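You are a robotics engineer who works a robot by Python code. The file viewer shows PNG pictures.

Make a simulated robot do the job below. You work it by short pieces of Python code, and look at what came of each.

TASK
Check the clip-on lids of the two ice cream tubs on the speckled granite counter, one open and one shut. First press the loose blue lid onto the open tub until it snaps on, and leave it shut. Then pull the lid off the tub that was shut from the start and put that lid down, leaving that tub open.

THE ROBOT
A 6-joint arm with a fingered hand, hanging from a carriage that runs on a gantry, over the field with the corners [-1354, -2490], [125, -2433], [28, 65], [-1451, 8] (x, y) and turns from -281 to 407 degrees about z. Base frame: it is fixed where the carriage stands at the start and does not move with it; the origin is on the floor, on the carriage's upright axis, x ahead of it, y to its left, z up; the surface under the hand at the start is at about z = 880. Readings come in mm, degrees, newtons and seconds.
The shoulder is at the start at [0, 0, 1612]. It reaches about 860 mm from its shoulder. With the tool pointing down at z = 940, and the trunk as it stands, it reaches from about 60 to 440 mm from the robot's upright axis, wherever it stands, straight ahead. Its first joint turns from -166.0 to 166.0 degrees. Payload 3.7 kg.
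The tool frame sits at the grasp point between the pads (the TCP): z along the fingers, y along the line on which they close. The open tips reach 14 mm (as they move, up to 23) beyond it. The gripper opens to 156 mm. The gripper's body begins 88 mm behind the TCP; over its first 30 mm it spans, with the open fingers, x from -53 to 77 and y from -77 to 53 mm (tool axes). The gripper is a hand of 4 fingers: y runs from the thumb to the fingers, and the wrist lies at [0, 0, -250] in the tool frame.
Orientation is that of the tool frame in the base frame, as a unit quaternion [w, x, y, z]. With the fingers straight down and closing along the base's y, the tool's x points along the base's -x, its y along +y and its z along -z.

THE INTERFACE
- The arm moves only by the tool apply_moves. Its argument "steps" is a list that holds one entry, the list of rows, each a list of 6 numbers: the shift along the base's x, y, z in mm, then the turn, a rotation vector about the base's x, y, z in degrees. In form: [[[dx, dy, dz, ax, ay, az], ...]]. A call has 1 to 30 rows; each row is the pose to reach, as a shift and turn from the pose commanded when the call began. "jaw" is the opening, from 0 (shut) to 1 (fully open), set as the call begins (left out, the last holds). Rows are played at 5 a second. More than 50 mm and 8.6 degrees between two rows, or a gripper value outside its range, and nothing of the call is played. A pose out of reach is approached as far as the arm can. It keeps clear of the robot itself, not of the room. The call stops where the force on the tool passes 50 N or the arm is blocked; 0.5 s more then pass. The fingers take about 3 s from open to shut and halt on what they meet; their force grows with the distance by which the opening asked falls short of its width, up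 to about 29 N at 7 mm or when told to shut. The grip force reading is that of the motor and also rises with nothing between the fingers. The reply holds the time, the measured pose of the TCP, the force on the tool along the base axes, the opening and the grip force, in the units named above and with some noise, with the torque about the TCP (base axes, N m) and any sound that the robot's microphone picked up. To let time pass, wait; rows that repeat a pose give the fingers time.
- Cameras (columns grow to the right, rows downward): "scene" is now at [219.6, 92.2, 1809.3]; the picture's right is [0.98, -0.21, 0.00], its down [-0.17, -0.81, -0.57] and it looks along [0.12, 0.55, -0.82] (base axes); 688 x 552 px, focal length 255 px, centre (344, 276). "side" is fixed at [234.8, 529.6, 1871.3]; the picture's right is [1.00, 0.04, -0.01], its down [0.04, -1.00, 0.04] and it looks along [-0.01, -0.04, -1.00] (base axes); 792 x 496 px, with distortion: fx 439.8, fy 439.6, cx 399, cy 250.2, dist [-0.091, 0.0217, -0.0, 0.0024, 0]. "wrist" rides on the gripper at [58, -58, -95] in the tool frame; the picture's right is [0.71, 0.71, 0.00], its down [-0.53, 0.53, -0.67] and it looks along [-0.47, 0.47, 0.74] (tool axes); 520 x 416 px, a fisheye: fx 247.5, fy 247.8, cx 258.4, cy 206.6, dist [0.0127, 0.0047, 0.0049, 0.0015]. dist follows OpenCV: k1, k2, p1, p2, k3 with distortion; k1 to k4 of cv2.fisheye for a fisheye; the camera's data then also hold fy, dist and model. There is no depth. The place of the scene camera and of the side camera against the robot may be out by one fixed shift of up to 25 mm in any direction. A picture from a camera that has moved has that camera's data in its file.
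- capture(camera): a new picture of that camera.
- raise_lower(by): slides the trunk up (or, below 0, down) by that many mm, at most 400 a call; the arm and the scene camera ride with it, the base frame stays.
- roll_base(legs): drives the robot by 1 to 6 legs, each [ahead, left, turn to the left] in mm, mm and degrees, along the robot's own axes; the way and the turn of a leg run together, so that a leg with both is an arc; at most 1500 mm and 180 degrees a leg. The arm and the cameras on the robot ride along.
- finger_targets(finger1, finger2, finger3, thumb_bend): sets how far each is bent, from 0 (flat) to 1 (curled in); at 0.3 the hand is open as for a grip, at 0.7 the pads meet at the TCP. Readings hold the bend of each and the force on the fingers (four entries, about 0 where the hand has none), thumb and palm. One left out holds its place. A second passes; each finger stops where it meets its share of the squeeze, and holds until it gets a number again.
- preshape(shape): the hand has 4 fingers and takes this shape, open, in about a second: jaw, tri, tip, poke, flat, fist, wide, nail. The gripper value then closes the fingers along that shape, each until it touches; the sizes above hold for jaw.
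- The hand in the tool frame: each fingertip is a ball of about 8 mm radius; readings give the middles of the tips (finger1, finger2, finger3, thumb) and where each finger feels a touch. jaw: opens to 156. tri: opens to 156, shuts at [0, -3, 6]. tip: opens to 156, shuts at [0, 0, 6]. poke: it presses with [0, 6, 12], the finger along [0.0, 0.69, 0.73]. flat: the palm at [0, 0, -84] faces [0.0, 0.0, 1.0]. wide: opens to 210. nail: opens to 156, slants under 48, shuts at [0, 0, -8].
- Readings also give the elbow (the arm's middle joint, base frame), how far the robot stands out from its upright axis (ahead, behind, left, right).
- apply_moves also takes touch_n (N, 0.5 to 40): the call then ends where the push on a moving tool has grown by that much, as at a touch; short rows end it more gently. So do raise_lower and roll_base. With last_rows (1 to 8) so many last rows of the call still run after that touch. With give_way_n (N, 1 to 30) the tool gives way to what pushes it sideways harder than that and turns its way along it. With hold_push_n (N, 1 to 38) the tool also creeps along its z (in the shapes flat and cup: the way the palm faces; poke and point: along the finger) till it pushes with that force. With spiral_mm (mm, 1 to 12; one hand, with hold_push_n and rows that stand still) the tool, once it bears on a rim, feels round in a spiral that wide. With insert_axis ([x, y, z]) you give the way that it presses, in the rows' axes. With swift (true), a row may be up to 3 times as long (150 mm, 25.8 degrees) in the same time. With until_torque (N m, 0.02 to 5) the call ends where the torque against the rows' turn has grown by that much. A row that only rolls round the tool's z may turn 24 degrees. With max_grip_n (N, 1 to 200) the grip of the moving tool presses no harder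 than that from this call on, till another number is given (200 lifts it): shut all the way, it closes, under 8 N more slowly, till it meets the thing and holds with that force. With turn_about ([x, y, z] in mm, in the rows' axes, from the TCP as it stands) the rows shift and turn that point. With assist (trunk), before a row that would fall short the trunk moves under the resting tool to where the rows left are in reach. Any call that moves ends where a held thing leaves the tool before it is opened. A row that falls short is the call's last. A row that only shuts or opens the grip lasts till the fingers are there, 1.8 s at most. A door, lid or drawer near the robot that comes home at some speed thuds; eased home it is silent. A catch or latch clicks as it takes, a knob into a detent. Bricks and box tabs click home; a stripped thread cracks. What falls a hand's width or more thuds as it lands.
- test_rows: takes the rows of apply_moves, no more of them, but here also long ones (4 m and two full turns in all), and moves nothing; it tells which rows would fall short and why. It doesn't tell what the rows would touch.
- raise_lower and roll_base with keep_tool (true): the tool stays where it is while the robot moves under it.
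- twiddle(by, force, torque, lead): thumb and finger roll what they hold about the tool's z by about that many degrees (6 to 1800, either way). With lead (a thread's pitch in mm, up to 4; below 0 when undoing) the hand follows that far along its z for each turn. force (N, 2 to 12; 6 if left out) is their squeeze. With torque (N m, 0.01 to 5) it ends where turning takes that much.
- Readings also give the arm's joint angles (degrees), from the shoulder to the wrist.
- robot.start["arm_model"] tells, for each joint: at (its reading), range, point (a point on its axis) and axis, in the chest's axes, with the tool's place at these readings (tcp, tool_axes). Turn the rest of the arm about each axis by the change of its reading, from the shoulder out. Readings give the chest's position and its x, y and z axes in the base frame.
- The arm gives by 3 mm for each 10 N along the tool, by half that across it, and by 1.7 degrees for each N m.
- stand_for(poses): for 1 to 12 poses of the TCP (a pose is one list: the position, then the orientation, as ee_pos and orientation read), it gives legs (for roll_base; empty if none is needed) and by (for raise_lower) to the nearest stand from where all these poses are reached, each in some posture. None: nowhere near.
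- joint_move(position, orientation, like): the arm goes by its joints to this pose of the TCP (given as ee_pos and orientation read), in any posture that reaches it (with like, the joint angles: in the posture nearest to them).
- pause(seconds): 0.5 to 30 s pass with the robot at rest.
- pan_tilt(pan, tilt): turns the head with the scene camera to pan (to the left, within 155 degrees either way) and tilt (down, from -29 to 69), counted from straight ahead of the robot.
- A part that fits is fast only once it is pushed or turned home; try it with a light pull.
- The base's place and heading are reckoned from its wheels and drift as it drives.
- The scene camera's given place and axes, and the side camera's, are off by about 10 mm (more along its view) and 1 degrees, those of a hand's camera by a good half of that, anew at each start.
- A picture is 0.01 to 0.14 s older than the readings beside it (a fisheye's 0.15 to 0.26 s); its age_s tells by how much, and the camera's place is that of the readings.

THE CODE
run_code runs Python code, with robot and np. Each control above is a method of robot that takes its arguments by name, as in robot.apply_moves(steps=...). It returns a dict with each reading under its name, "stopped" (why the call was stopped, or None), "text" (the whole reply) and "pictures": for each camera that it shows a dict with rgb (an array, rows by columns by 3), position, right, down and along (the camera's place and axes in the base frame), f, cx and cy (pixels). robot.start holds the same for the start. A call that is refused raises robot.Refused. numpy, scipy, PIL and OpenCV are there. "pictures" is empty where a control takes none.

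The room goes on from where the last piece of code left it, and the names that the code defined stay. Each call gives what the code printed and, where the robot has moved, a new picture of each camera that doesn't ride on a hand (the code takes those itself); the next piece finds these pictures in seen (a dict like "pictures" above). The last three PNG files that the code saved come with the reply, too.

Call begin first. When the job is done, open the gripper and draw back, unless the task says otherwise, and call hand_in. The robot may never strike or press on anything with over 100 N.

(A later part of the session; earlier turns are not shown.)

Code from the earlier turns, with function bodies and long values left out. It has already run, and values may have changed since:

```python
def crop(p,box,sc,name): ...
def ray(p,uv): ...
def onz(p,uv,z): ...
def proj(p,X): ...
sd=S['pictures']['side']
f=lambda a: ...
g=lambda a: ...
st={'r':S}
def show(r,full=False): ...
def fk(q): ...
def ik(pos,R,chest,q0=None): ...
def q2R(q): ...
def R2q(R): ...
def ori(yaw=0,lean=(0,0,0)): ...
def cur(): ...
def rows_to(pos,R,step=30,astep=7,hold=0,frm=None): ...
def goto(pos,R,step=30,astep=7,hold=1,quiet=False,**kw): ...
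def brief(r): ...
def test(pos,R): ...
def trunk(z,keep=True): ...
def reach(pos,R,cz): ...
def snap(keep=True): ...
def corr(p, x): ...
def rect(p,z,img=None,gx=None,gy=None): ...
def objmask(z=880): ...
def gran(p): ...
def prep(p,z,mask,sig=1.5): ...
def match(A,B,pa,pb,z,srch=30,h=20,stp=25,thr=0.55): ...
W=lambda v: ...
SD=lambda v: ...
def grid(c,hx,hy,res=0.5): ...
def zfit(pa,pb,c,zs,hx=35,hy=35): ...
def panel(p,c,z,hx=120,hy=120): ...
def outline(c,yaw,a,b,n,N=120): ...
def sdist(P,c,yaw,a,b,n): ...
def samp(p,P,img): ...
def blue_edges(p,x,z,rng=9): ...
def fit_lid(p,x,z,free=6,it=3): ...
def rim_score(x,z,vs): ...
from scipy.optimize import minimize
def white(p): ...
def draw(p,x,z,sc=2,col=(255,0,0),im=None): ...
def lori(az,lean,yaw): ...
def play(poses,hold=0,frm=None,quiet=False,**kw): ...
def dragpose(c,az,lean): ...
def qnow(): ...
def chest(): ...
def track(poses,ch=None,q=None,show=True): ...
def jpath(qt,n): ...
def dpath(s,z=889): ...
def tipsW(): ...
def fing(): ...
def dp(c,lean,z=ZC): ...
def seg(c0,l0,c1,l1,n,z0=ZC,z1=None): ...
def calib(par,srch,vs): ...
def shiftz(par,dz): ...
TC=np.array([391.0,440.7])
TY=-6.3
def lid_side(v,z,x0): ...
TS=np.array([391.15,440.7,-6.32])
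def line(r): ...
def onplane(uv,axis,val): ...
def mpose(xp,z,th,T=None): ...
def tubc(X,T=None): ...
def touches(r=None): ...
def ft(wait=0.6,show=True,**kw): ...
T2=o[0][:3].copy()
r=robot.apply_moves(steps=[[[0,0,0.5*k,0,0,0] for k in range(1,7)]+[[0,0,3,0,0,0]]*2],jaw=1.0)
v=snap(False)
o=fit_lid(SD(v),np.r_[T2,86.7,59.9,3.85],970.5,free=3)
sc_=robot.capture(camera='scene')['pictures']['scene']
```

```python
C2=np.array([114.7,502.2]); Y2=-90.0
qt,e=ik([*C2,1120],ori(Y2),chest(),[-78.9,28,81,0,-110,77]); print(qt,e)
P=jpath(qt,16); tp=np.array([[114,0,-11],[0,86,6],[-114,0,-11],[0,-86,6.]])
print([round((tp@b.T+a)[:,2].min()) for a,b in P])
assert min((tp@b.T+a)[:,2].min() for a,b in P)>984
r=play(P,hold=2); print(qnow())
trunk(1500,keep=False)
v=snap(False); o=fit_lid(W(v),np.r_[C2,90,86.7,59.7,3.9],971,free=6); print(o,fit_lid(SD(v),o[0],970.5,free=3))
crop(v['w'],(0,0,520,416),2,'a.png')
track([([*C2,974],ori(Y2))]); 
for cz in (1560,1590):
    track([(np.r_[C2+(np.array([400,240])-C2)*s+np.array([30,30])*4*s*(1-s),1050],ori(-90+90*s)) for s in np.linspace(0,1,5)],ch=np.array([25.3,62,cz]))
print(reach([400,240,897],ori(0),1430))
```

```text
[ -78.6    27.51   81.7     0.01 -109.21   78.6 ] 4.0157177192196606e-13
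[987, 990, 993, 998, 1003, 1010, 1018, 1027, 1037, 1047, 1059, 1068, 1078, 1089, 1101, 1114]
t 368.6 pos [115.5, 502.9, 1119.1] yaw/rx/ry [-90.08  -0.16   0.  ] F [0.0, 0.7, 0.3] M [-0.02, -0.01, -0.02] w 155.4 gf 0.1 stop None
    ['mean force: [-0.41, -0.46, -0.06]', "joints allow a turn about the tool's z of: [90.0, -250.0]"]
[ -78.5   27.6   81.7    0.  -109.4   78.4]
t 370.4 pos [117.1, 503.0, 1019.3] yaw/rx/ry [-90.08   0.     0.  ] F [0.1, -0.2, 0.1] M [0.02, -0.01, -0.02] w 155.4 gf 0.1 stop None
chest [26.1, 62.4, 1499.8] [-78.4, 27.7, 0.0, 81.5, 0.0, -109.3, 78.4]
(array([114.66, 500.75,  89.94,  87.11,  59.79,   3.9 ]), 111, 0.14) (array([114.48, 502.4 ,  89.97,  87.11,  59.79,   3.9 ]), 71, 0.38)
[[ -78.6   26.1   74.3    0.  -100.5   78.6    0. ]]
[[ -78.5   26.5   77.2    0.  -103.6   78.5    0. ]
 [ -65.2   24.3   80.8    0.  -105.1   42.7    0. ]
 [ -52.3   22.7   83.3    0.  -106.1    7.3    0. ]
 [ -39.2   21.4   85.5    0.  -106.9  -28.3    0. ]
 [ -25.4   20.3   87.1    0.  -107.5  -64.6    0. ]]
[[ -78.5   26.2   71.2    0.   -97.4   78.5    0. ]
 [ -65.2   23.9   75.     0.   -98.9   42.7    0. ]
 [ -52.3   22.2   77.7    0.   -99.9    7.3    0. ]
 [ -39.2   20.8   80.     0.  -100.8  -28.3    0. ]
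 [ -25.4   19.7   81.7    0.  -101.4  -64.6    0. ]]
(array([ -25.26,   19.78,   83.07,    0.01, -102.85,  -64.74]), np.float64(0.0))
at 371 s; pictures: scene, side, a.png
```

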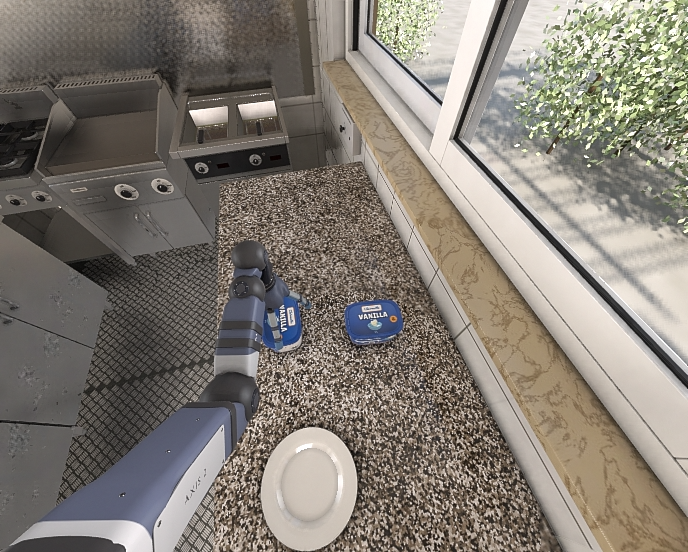

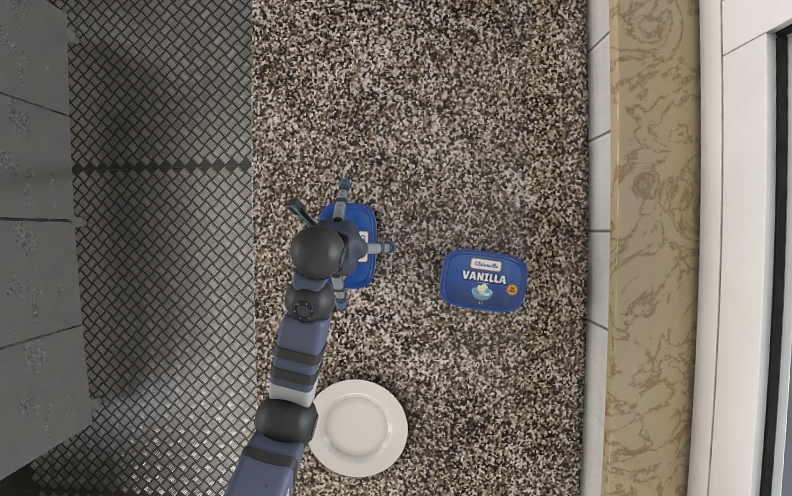

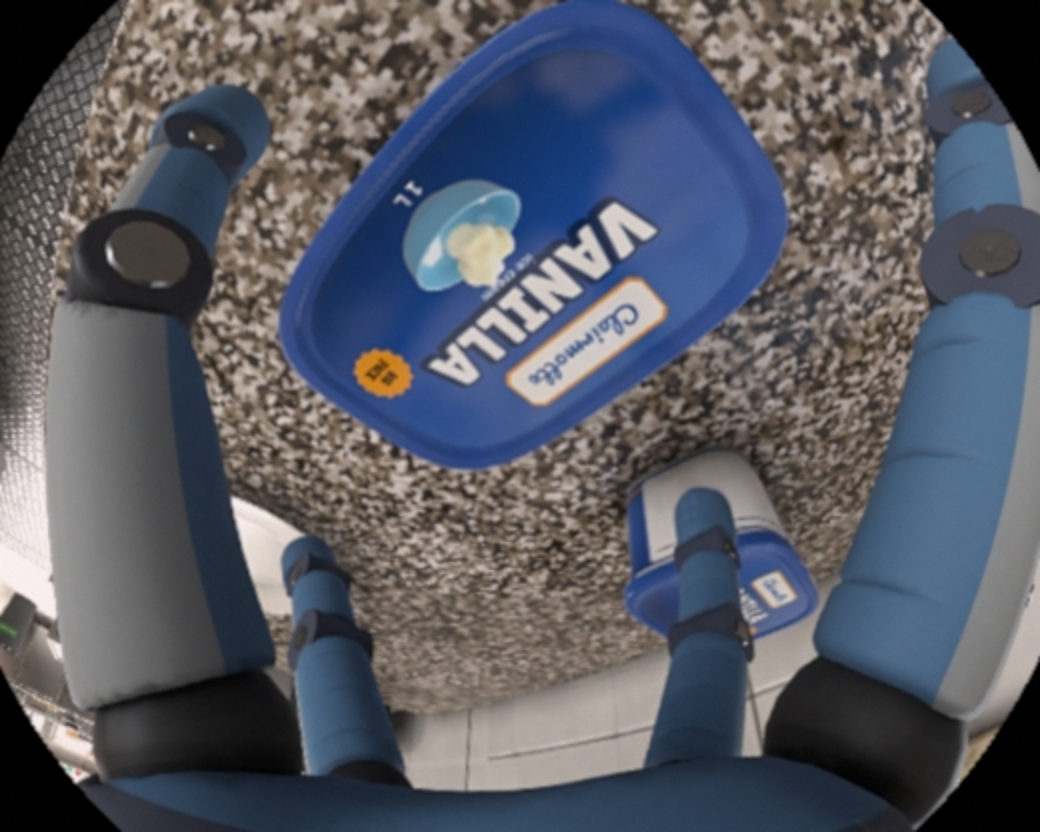

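```python
C2=np.array([114.6,501.8])
goto([*C2,985],ori(Y2),step=8,hold=1,touch_n=4,jaw=0.9)
goto([*C2,974],ori(Y2),step=3,hold=2,touch_n=3)
p,_=cur()
if np.linalg.norm(p-[*C2,974])>1.2: goto([*C2,974],ori(Y2),hold=2)
r=robot.apply_moves(steps=[[[0,0,0,0,0,0]]*14],jaw=0.0,max_grip_n=6); line(r); fing(); touches()
r=robot.apply_moves(steps=[[[0,0,2*i,0,0,0] for i in range(1,9)]+[[0,0,16,0,0,0]]*4]); line(r); fing(); touches()
v=snap(False); crop(v['w'],(0,0,520,416),2,'a.png')
sc_=robot.capture(camera='scene')['pictures']['scene']; crop(sc_,(230,270,340,370),8,'b.png')
```

```text
t 372.7 pos [113.9, 501.6, 985.8] yaw/rx/ry [-90.08  -0.16   0.  ] F [0.0, -0.5, 1.1] M [-0.02, -0.01, 0.01] w 138.4 gf 0.0 stop None
    ["joints allow a turn about the tool's z of: [90.0, -250.0]"]
t 374.2 pos [115.3, 502.8, 973.8] yaw/rx/ry [-90.08   0.     0.  ] F [-0.3, 0.7, 0.9] M [0.05, 0.01, 0.01] w 139.7 gf 0.1 stop None
    ['mean force: [-0.31, 0.59, -0.55]', "joints allow a turn about the tool's z of: [90.0, -250.0]"]
t 375.2 pos [115.1, 499.5, 973.0] yaw/rx/ry [-90.08   0.     0.  ] F [-0.4, -1.6, 0.4] M [0.0, -0.03, 0.01] w 139.7 gf 0.0 stop None
    ['mean force: [0.17, 0.23, 0.14]', "joints allow a turn about the tool's z of: [90.0, -250.0]"]
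[115.1, 499.6, 973.0] [ 0.    0.   -0.08] F ['[0.0, -0.03, 0.23]'] M [-0.01, 0.01, 0.02] ff [0.4, 5.8, 2.2, 0.0, 5.8, 0.0] [] 
  bend [0.18, 0.42, 0.24, 0.37] ff [0.4, 5.8, 2.2, 0.0, 5.8, 0.0] tips [[99.1, -0.4, 1.0], [1.5, 64.4, 6.1], [-93.0, 0.3, 2.6], [-0.6, -66.4, 6.2]]
   touch f1 tool [88.6, -0.2, 0.1] tub [-86.1  -0.1 972.9]
   touch f2 tool [0.5, 58.3, 5.7] tub [  2.7  57.3 967.3]
   touch f3 tool [-86.2, -0.9, 0.0] tub [ 88.6  -3.  973. ]
   touch th tool [0.4, -62.0, 5.9] tub [  1.3 -63.  967.1]
[114.1, 501.3, 990.2] [ 0.    0.   -0.08] F ['[0.09, -0.12, -0.3]'] M [-0.01, -0.04, 0.01] ff [0.2, 5.8, 2.5, 0.0, 5.5, 0.0] [] 
  bend [0.18, 0.42, 0.24, 0.37] ff [0.2, 5.8, 2.5, 0.0, 5.5, 0.0] tips [[99.1, -0.4, 1.0], [-0.6, 63.8, 5.9], [-93.8, -1.2, 3.0], [-0.6, -66.4, 6.2]]
   touch f2 tool [0.0, 57.7, 5.1] tub [  1.5  55.7 985.1]
   touch f3 tool [-85.7, -0.8, 0.2] tub [ 86.4  -3.9 990. ]
   touch th tool [-0.5, -62.4, 5.7] tub [  0.4 -64.4 984.5]
at 382 s; pictures: scene, side, a.png, b.png
```

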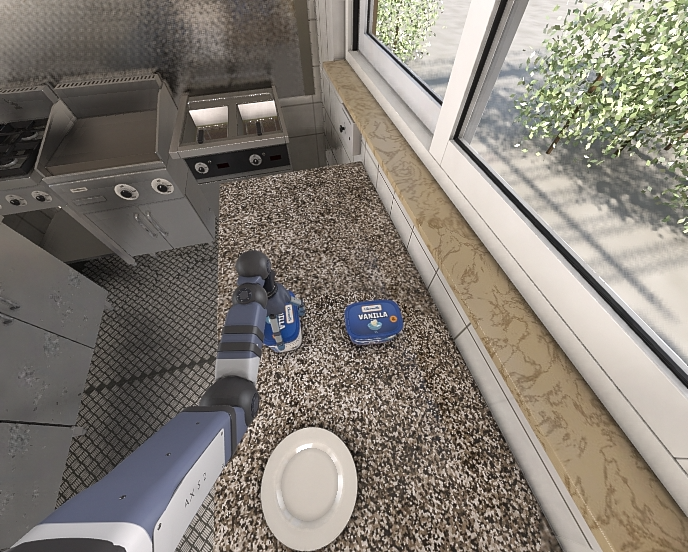

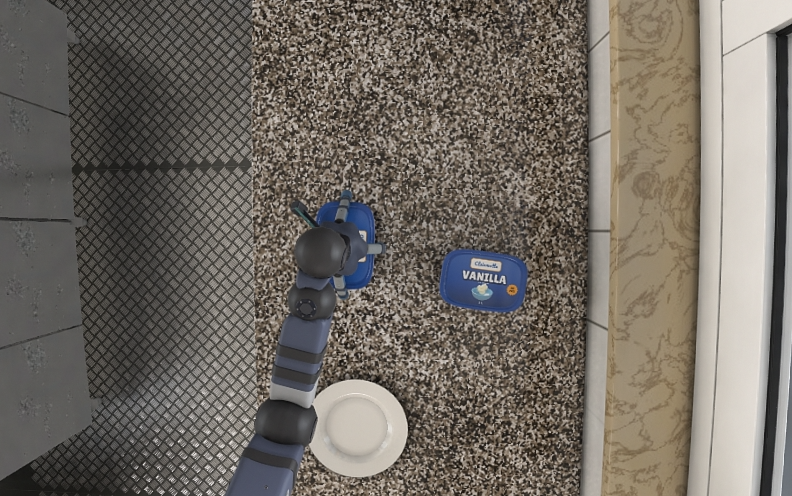

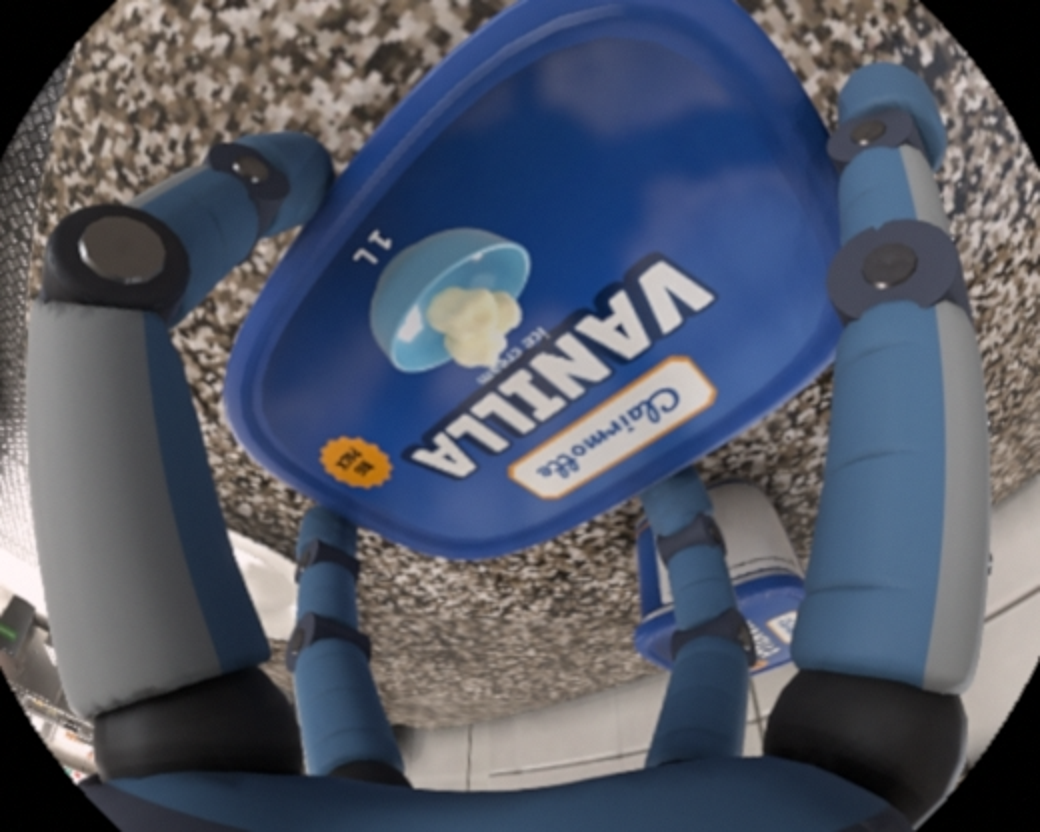

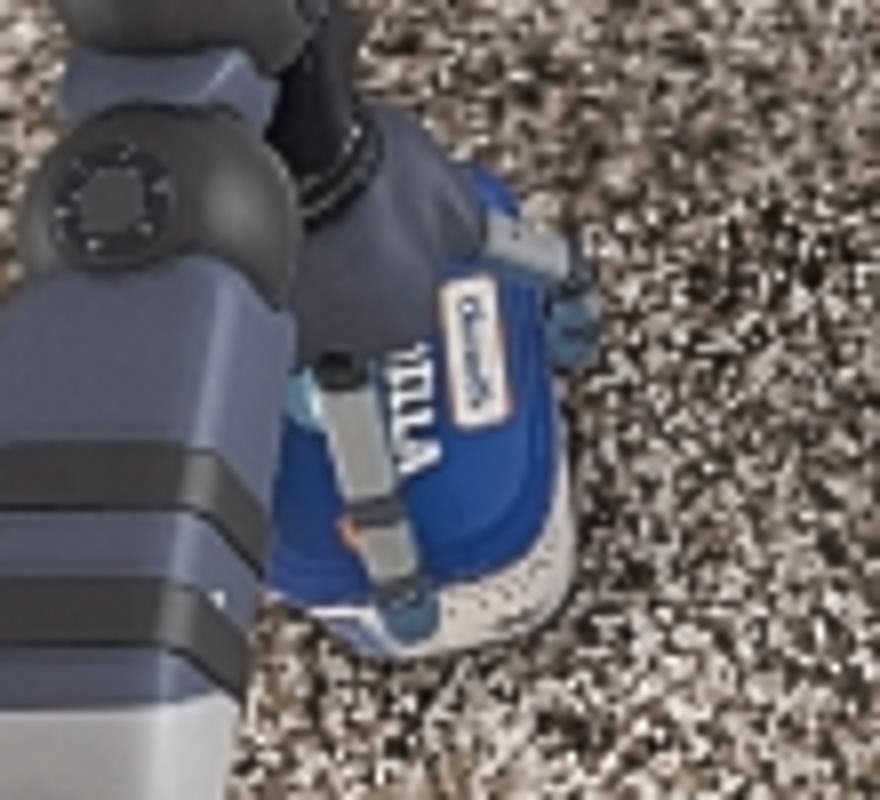

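```python
r=robot.raise_lower(by=55.0,touch_n=4); line(r); print(chest())
D=np.array([400,235.])
play([(np.r_[C2+(D-C2)*s+np.array([25,25])*4*s*(1-s),1045],ori(-90+90*s)) for s in (lambda t:t*t*(3-2*t))(np.linspace(0,1,29)[1:])],hold=2); fing(); print(qnow())
v=snap(False); crop(v['w'],(0,0,520,416),2,'a.png')
```

```text
[114.3, 500.3, 1045.6] [ 0.    0.   -0.08] F [0.7, 0.5, 0.0] M [-0.01, -0.01, -0.03] ff [0.2, 5.8, 2.2, 0.0, 5.7, 0.0] [] 
[  25.6   62.6 1553.7]
t 392.6 pos [400.5, 236.6, 1044.1] yaw/rx/ry [ 0.   -0.11 -0.23] F [-0.4, 0.3, 0.1] M [0.02, 0.02, -0.05] w 122.3 gf 5.8 stop None
    ['mean force: [0.39, 0.56, -0.17]', 'touch: [[89.4, 0.1, -0.1], [1.0, 57.8, 6.0], [-86.9, -1.1, 0.2], [0.3, -61.4, 5.7]]', "joints allow a turn about the tool's z of: [240.0, -100.0]"]
  bend [0.18, 0.42, 0.24, 0.36] ff [0.3, 5.7, 1.8, 0.0, 5.6, 0.1] tips [[99.1, -0.4, 1.0], [0.7, 63.9, 6.3], [-92.3, 0.1, 3.5], [-0.6, -66.4, 6.2]]
[ -25.1   20.1   87.4   -0.5 -107.4  -64.5]
at 393 s; pictures: scene, side, a.png
```

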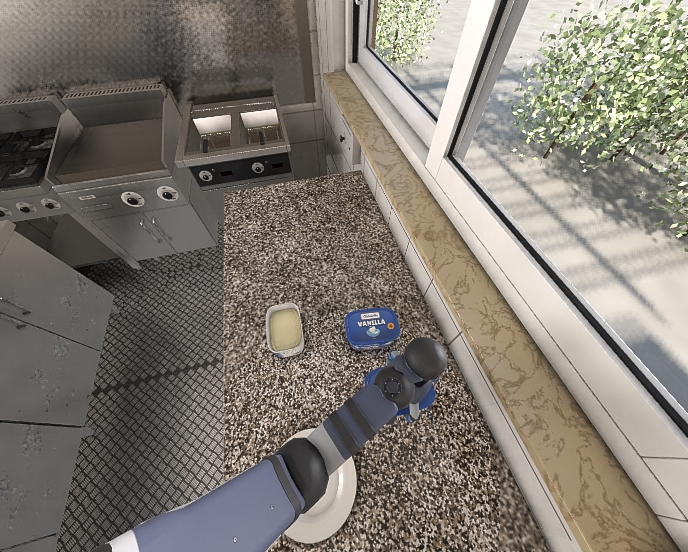

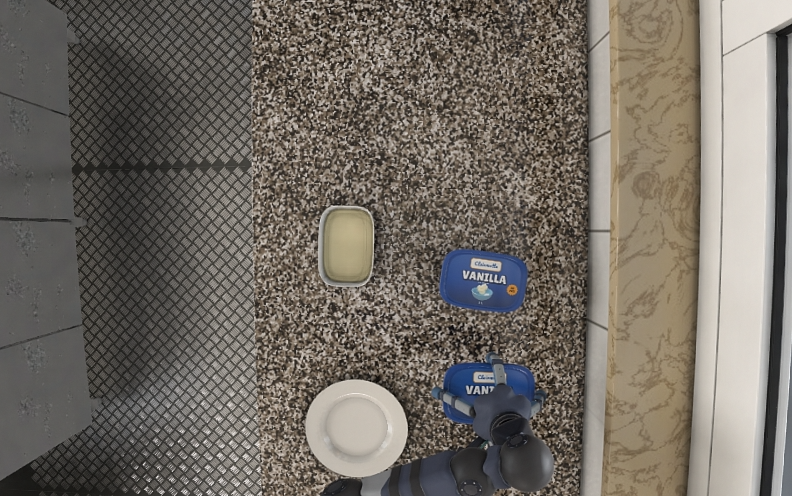

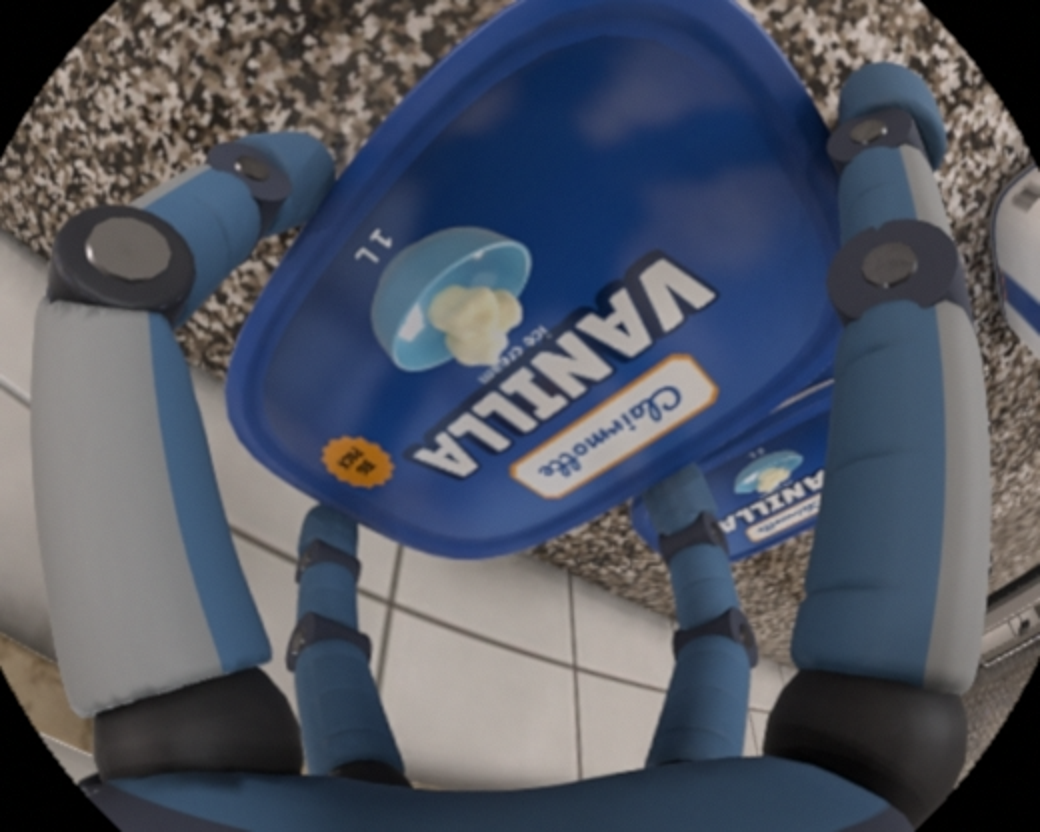

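```python
r=robot.raise_lower(by=-132.0,touch_n=4); brief(r)
r=robot.apply_moves(steps=[[[0,0,-0.9*i,0,0,0] for i in range(1,27)]],touch_n=2); brief(r); fing(); print(tipsW())
assert st['r']['ee_pos'][2]<899
r=robot.apply_moves(steps=[[[0,0,0.6,0,0,0]]*7],jaw=1.0); brief(r); fing()
r=robot.apply_moves(steps=[[[0,0,5*i,0,0,0] for i in range(1,7)]+[[0,0,30,0,0,0]]]); brief(r)
trunk(1608,keep=False)
v=snap(False); crop(v['w'],(0,0,520,416),2,'a.png')
```

```text
t 401.8 pos [401.2, 236.3, 912.2] yaw/rx/ry [ 0.   -0.11 -0.23] F [0.1, 0.3, 0.1] M [-0.04, -0.02, 0.0] w 122.3 gf 6.2 stop None
    ['touch: [-, [0.3, 57.6, 6.1], [-86.1, -1.8, 0.3], [0.0, -61.7, 5.9]]']
t 406.5 pos [401.4, 236.9, 895.5] yaw/rx/ry [ 0.    0.   -0.23] F [0.1, 0.0, -0.1] M [0.01, 0.0, 0.0] w 122.4 gf 6.0 stop stopped in row 21: the force on the tool changed by as much as was asked; the commanded pose now lies on the row's line, as far along as the tool got
    ['touch: [-, [0.7, 57.3, 6.9], [-84.8, -0.4, 0.0], [-0.3, -62.1, 5.9]]', "joints allow a turn about the tool's z of: [240.0, -100.0]", "stopped in row 21: the force on the tool changed by as much as was asked; the commanded pose now lies on the row's line, as far along as the tool got"]
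  bend [0.18, 0.42, 0.24, 0.36] ff [0.2, 6.6, 2.1, 0.0, 5.9, 0.0] tips [[99.1, -0.4, 1.0], [0.0, 63.5, 5.9], [-93.1, -0.8, 3.9], [-0.6, -66.4, 6.2]]
[[302.3  236.5  894.1 ]
 [401.42 300.4  889.6 ]
 [494.51 236.1  891.97]
 [402.02 170.5  889.3 ]]
t 409.4 pos [401.8, 236.2, 896.1] yaw/rx/ry [ 0.   -0.11 -0.23] F [-0.1, -0.5, -0.6] M [0.0, 0.02, -0.01] w 155.6 gf 0.1 stop None
    ['mean force: [-0.14, 0.12, 0.22]', "joints allow a turn about the tool's z of: [240.0, -110.0]"]
  bend [0.06, 0.3, 0.01, 0.3] ff [0.0, 0.1, 0.0, 0.0, 0.0, 0.0] tips [[112.8, 0.5, -8.7], [-0.6, 86.3, 5.8], [-113.8, -0.7, -10.6], [-0.5, -86.1, 6.4]]
t 411.1 pos [400.4, 236.5, 926.0] yaw/rx/ry [ 0.   -0.11 -0.23] F [0.6, 0.4, -1.0] M [0.0, 0.03, -0.01] w 155.6 gf 0.1 stop None
    ["joints allow a turn about the tool's z of: [230.0, -100.0]"]
t 413.9 pos [402.1, 237.8, 1109.2] yaw/rx/ry [ 0.   -0.11 -0.23] F [-0.8, -0.3, 0.3] M [0.05, -0.01, -0.02] w 155.6 gf 0.0 stop None
chest [25.9, 63.2, 1606.7] [-25.1, 20.8, 0.0, 89.4, -0.4, -110.1, -64.6]
at 414 s; pictures: scene, side, a.png
```

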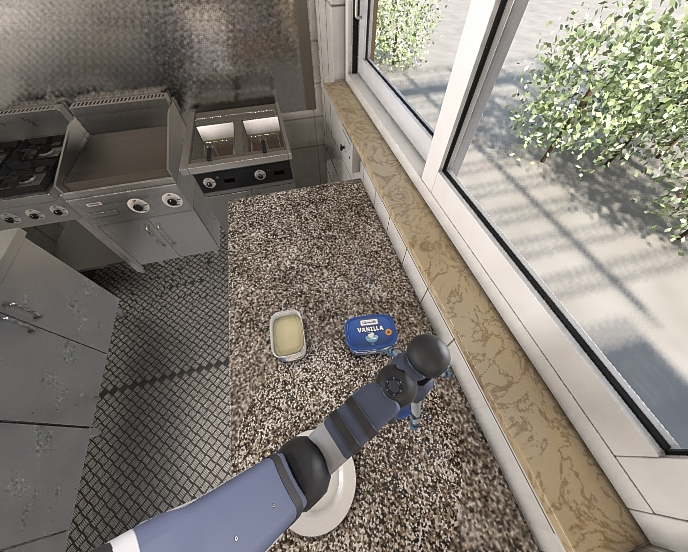

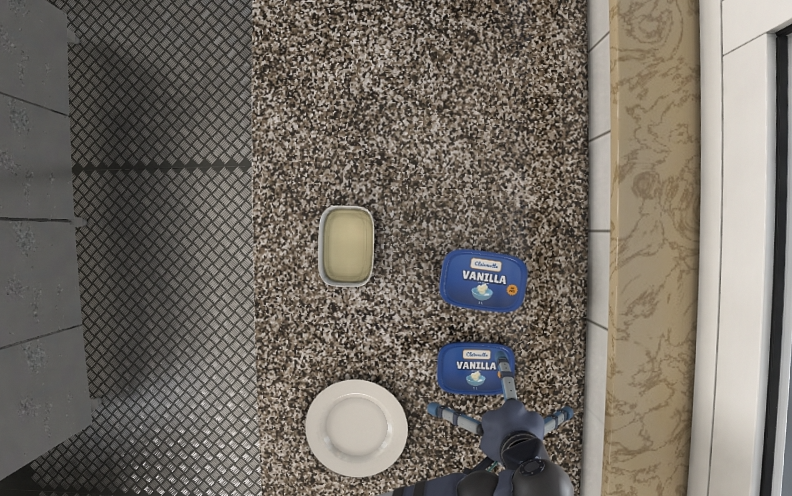

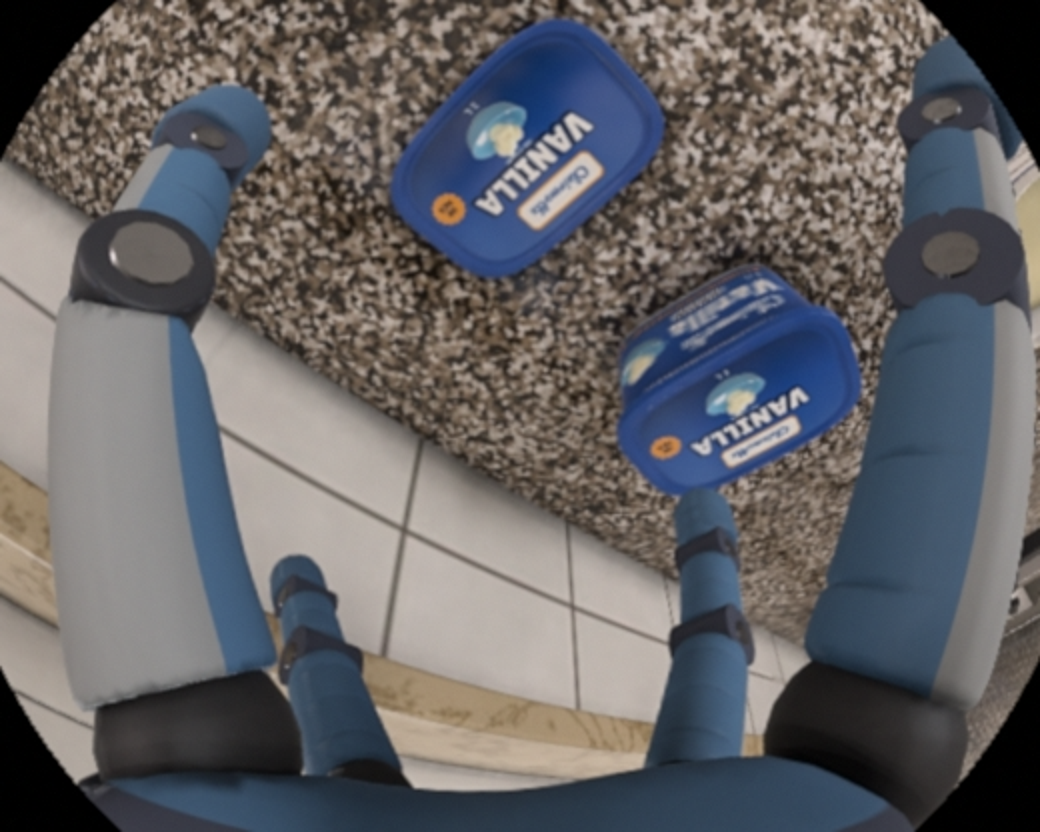

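```python
r=robot.preshape(shape='jaw'); r=robot.pause(seconds=2); brief(r)
v=snap(False); s=SD(v)
print('first tub, lid',fit_lid(s,np.r_[TC,TY,86.6,59.8,3.85],970.5,free=6),'start',TS)
o=minimize(lambda y:-rim_score(y,969.5,[(s,white(v['s']),np.full(sd['rgb'].shape[:2],255.))]),[114.5,502,90,82,56.4,3.9],method='Powell',options=dict(xtol=0.02,direc=np.diag([1,1,.5,1,1,.2]))); print('second tub',o.x,'start 112.8 508.7 92.1')
print('lid put down',fit_lid(s,[401,235,0,86.7,59.8,3.85],888,free=6))
crop(v['s'],(290,185,570,490),3.5,'a.png')
```

```text
t 417.3 pos [402.1, 237.8, 1109.6] yaw/rx/ry [ 0.   -0.11 -0.23] F [-0.3, -0.7, 0.3] M [0.0, -0.02, 0.05] w 156.2 gf 0.1 stop None
    ['mean force: [0.17, -0.09, 0.1]']
first tub, lid (array([392.04, 441.32,  -5.94,  86.68,  59.7 ,   3.82]), 120, 0.09) start [391.15 440.7   -6.32]
second tub [113.38 501.38  90.22  82.02  56.83   3.88] start 112.8 508.7 92.1
lid put down (array([398.47, 234.56,   0.2 ,  86.61,  60.  ,   3.85]), 105, 0.17)
at 418 s; pictures: scene, side, a.png
```

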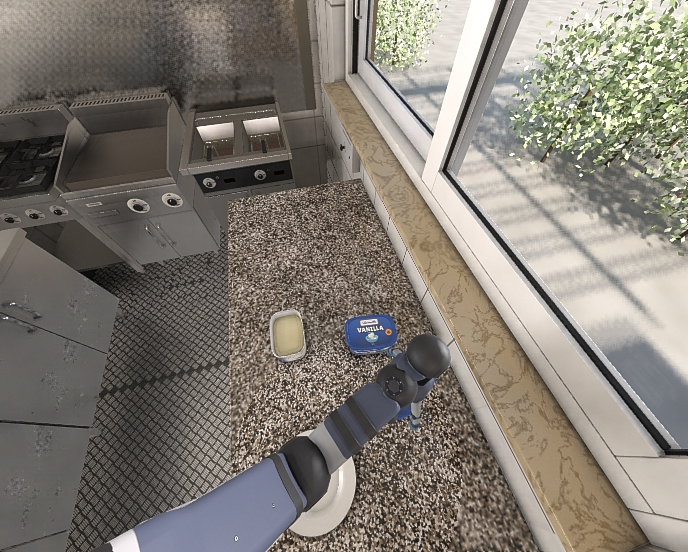

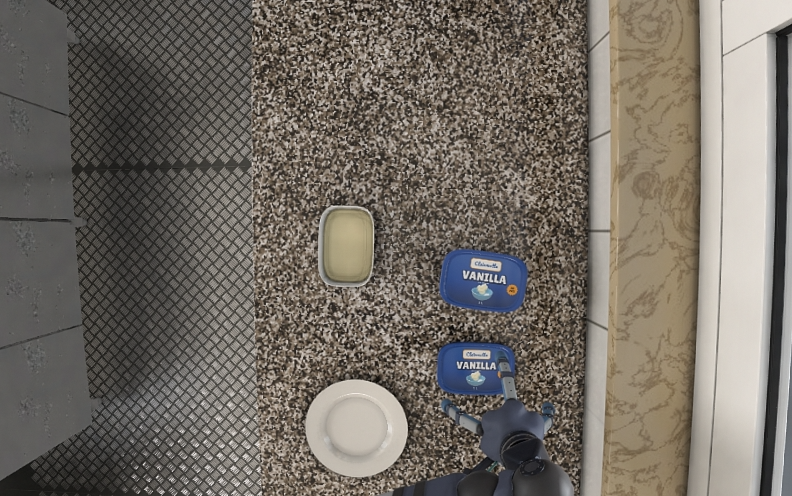

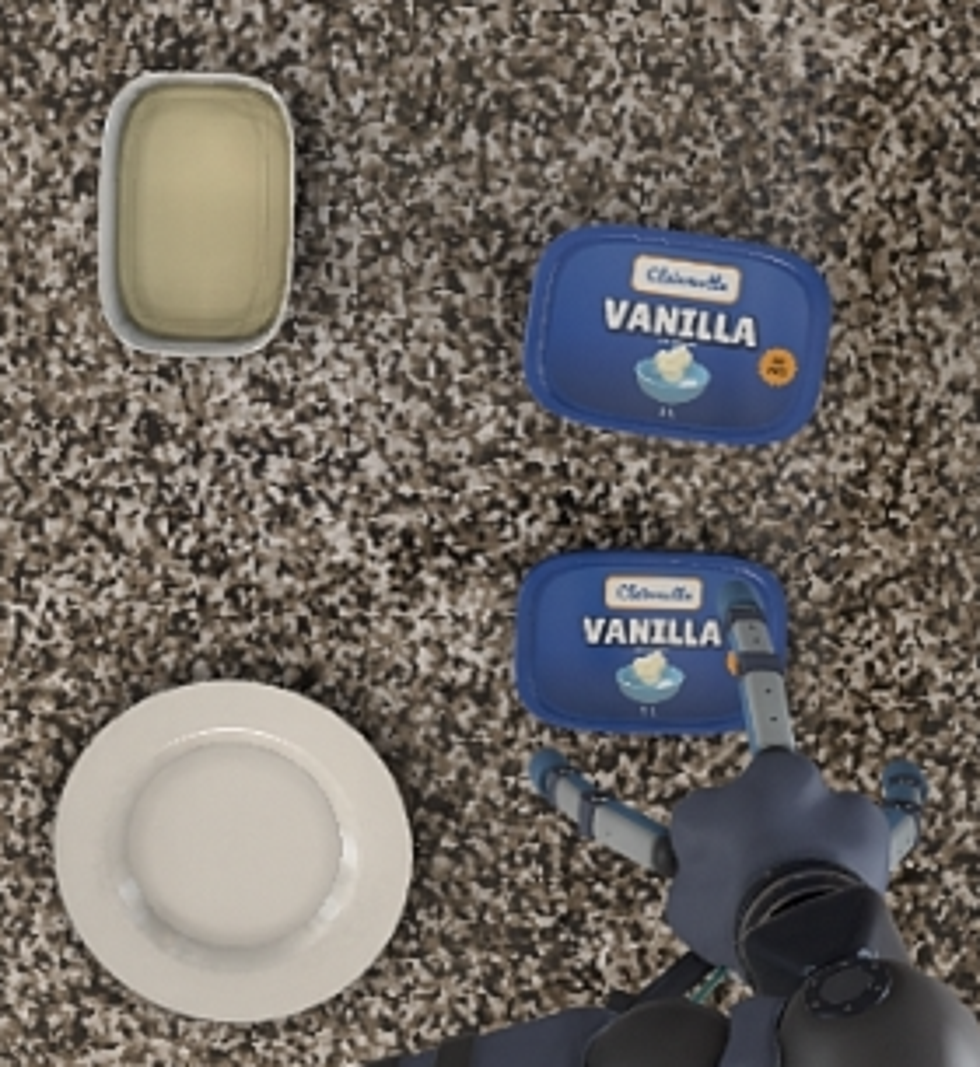

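Request:
hand_in()

```text
Handed in.
```

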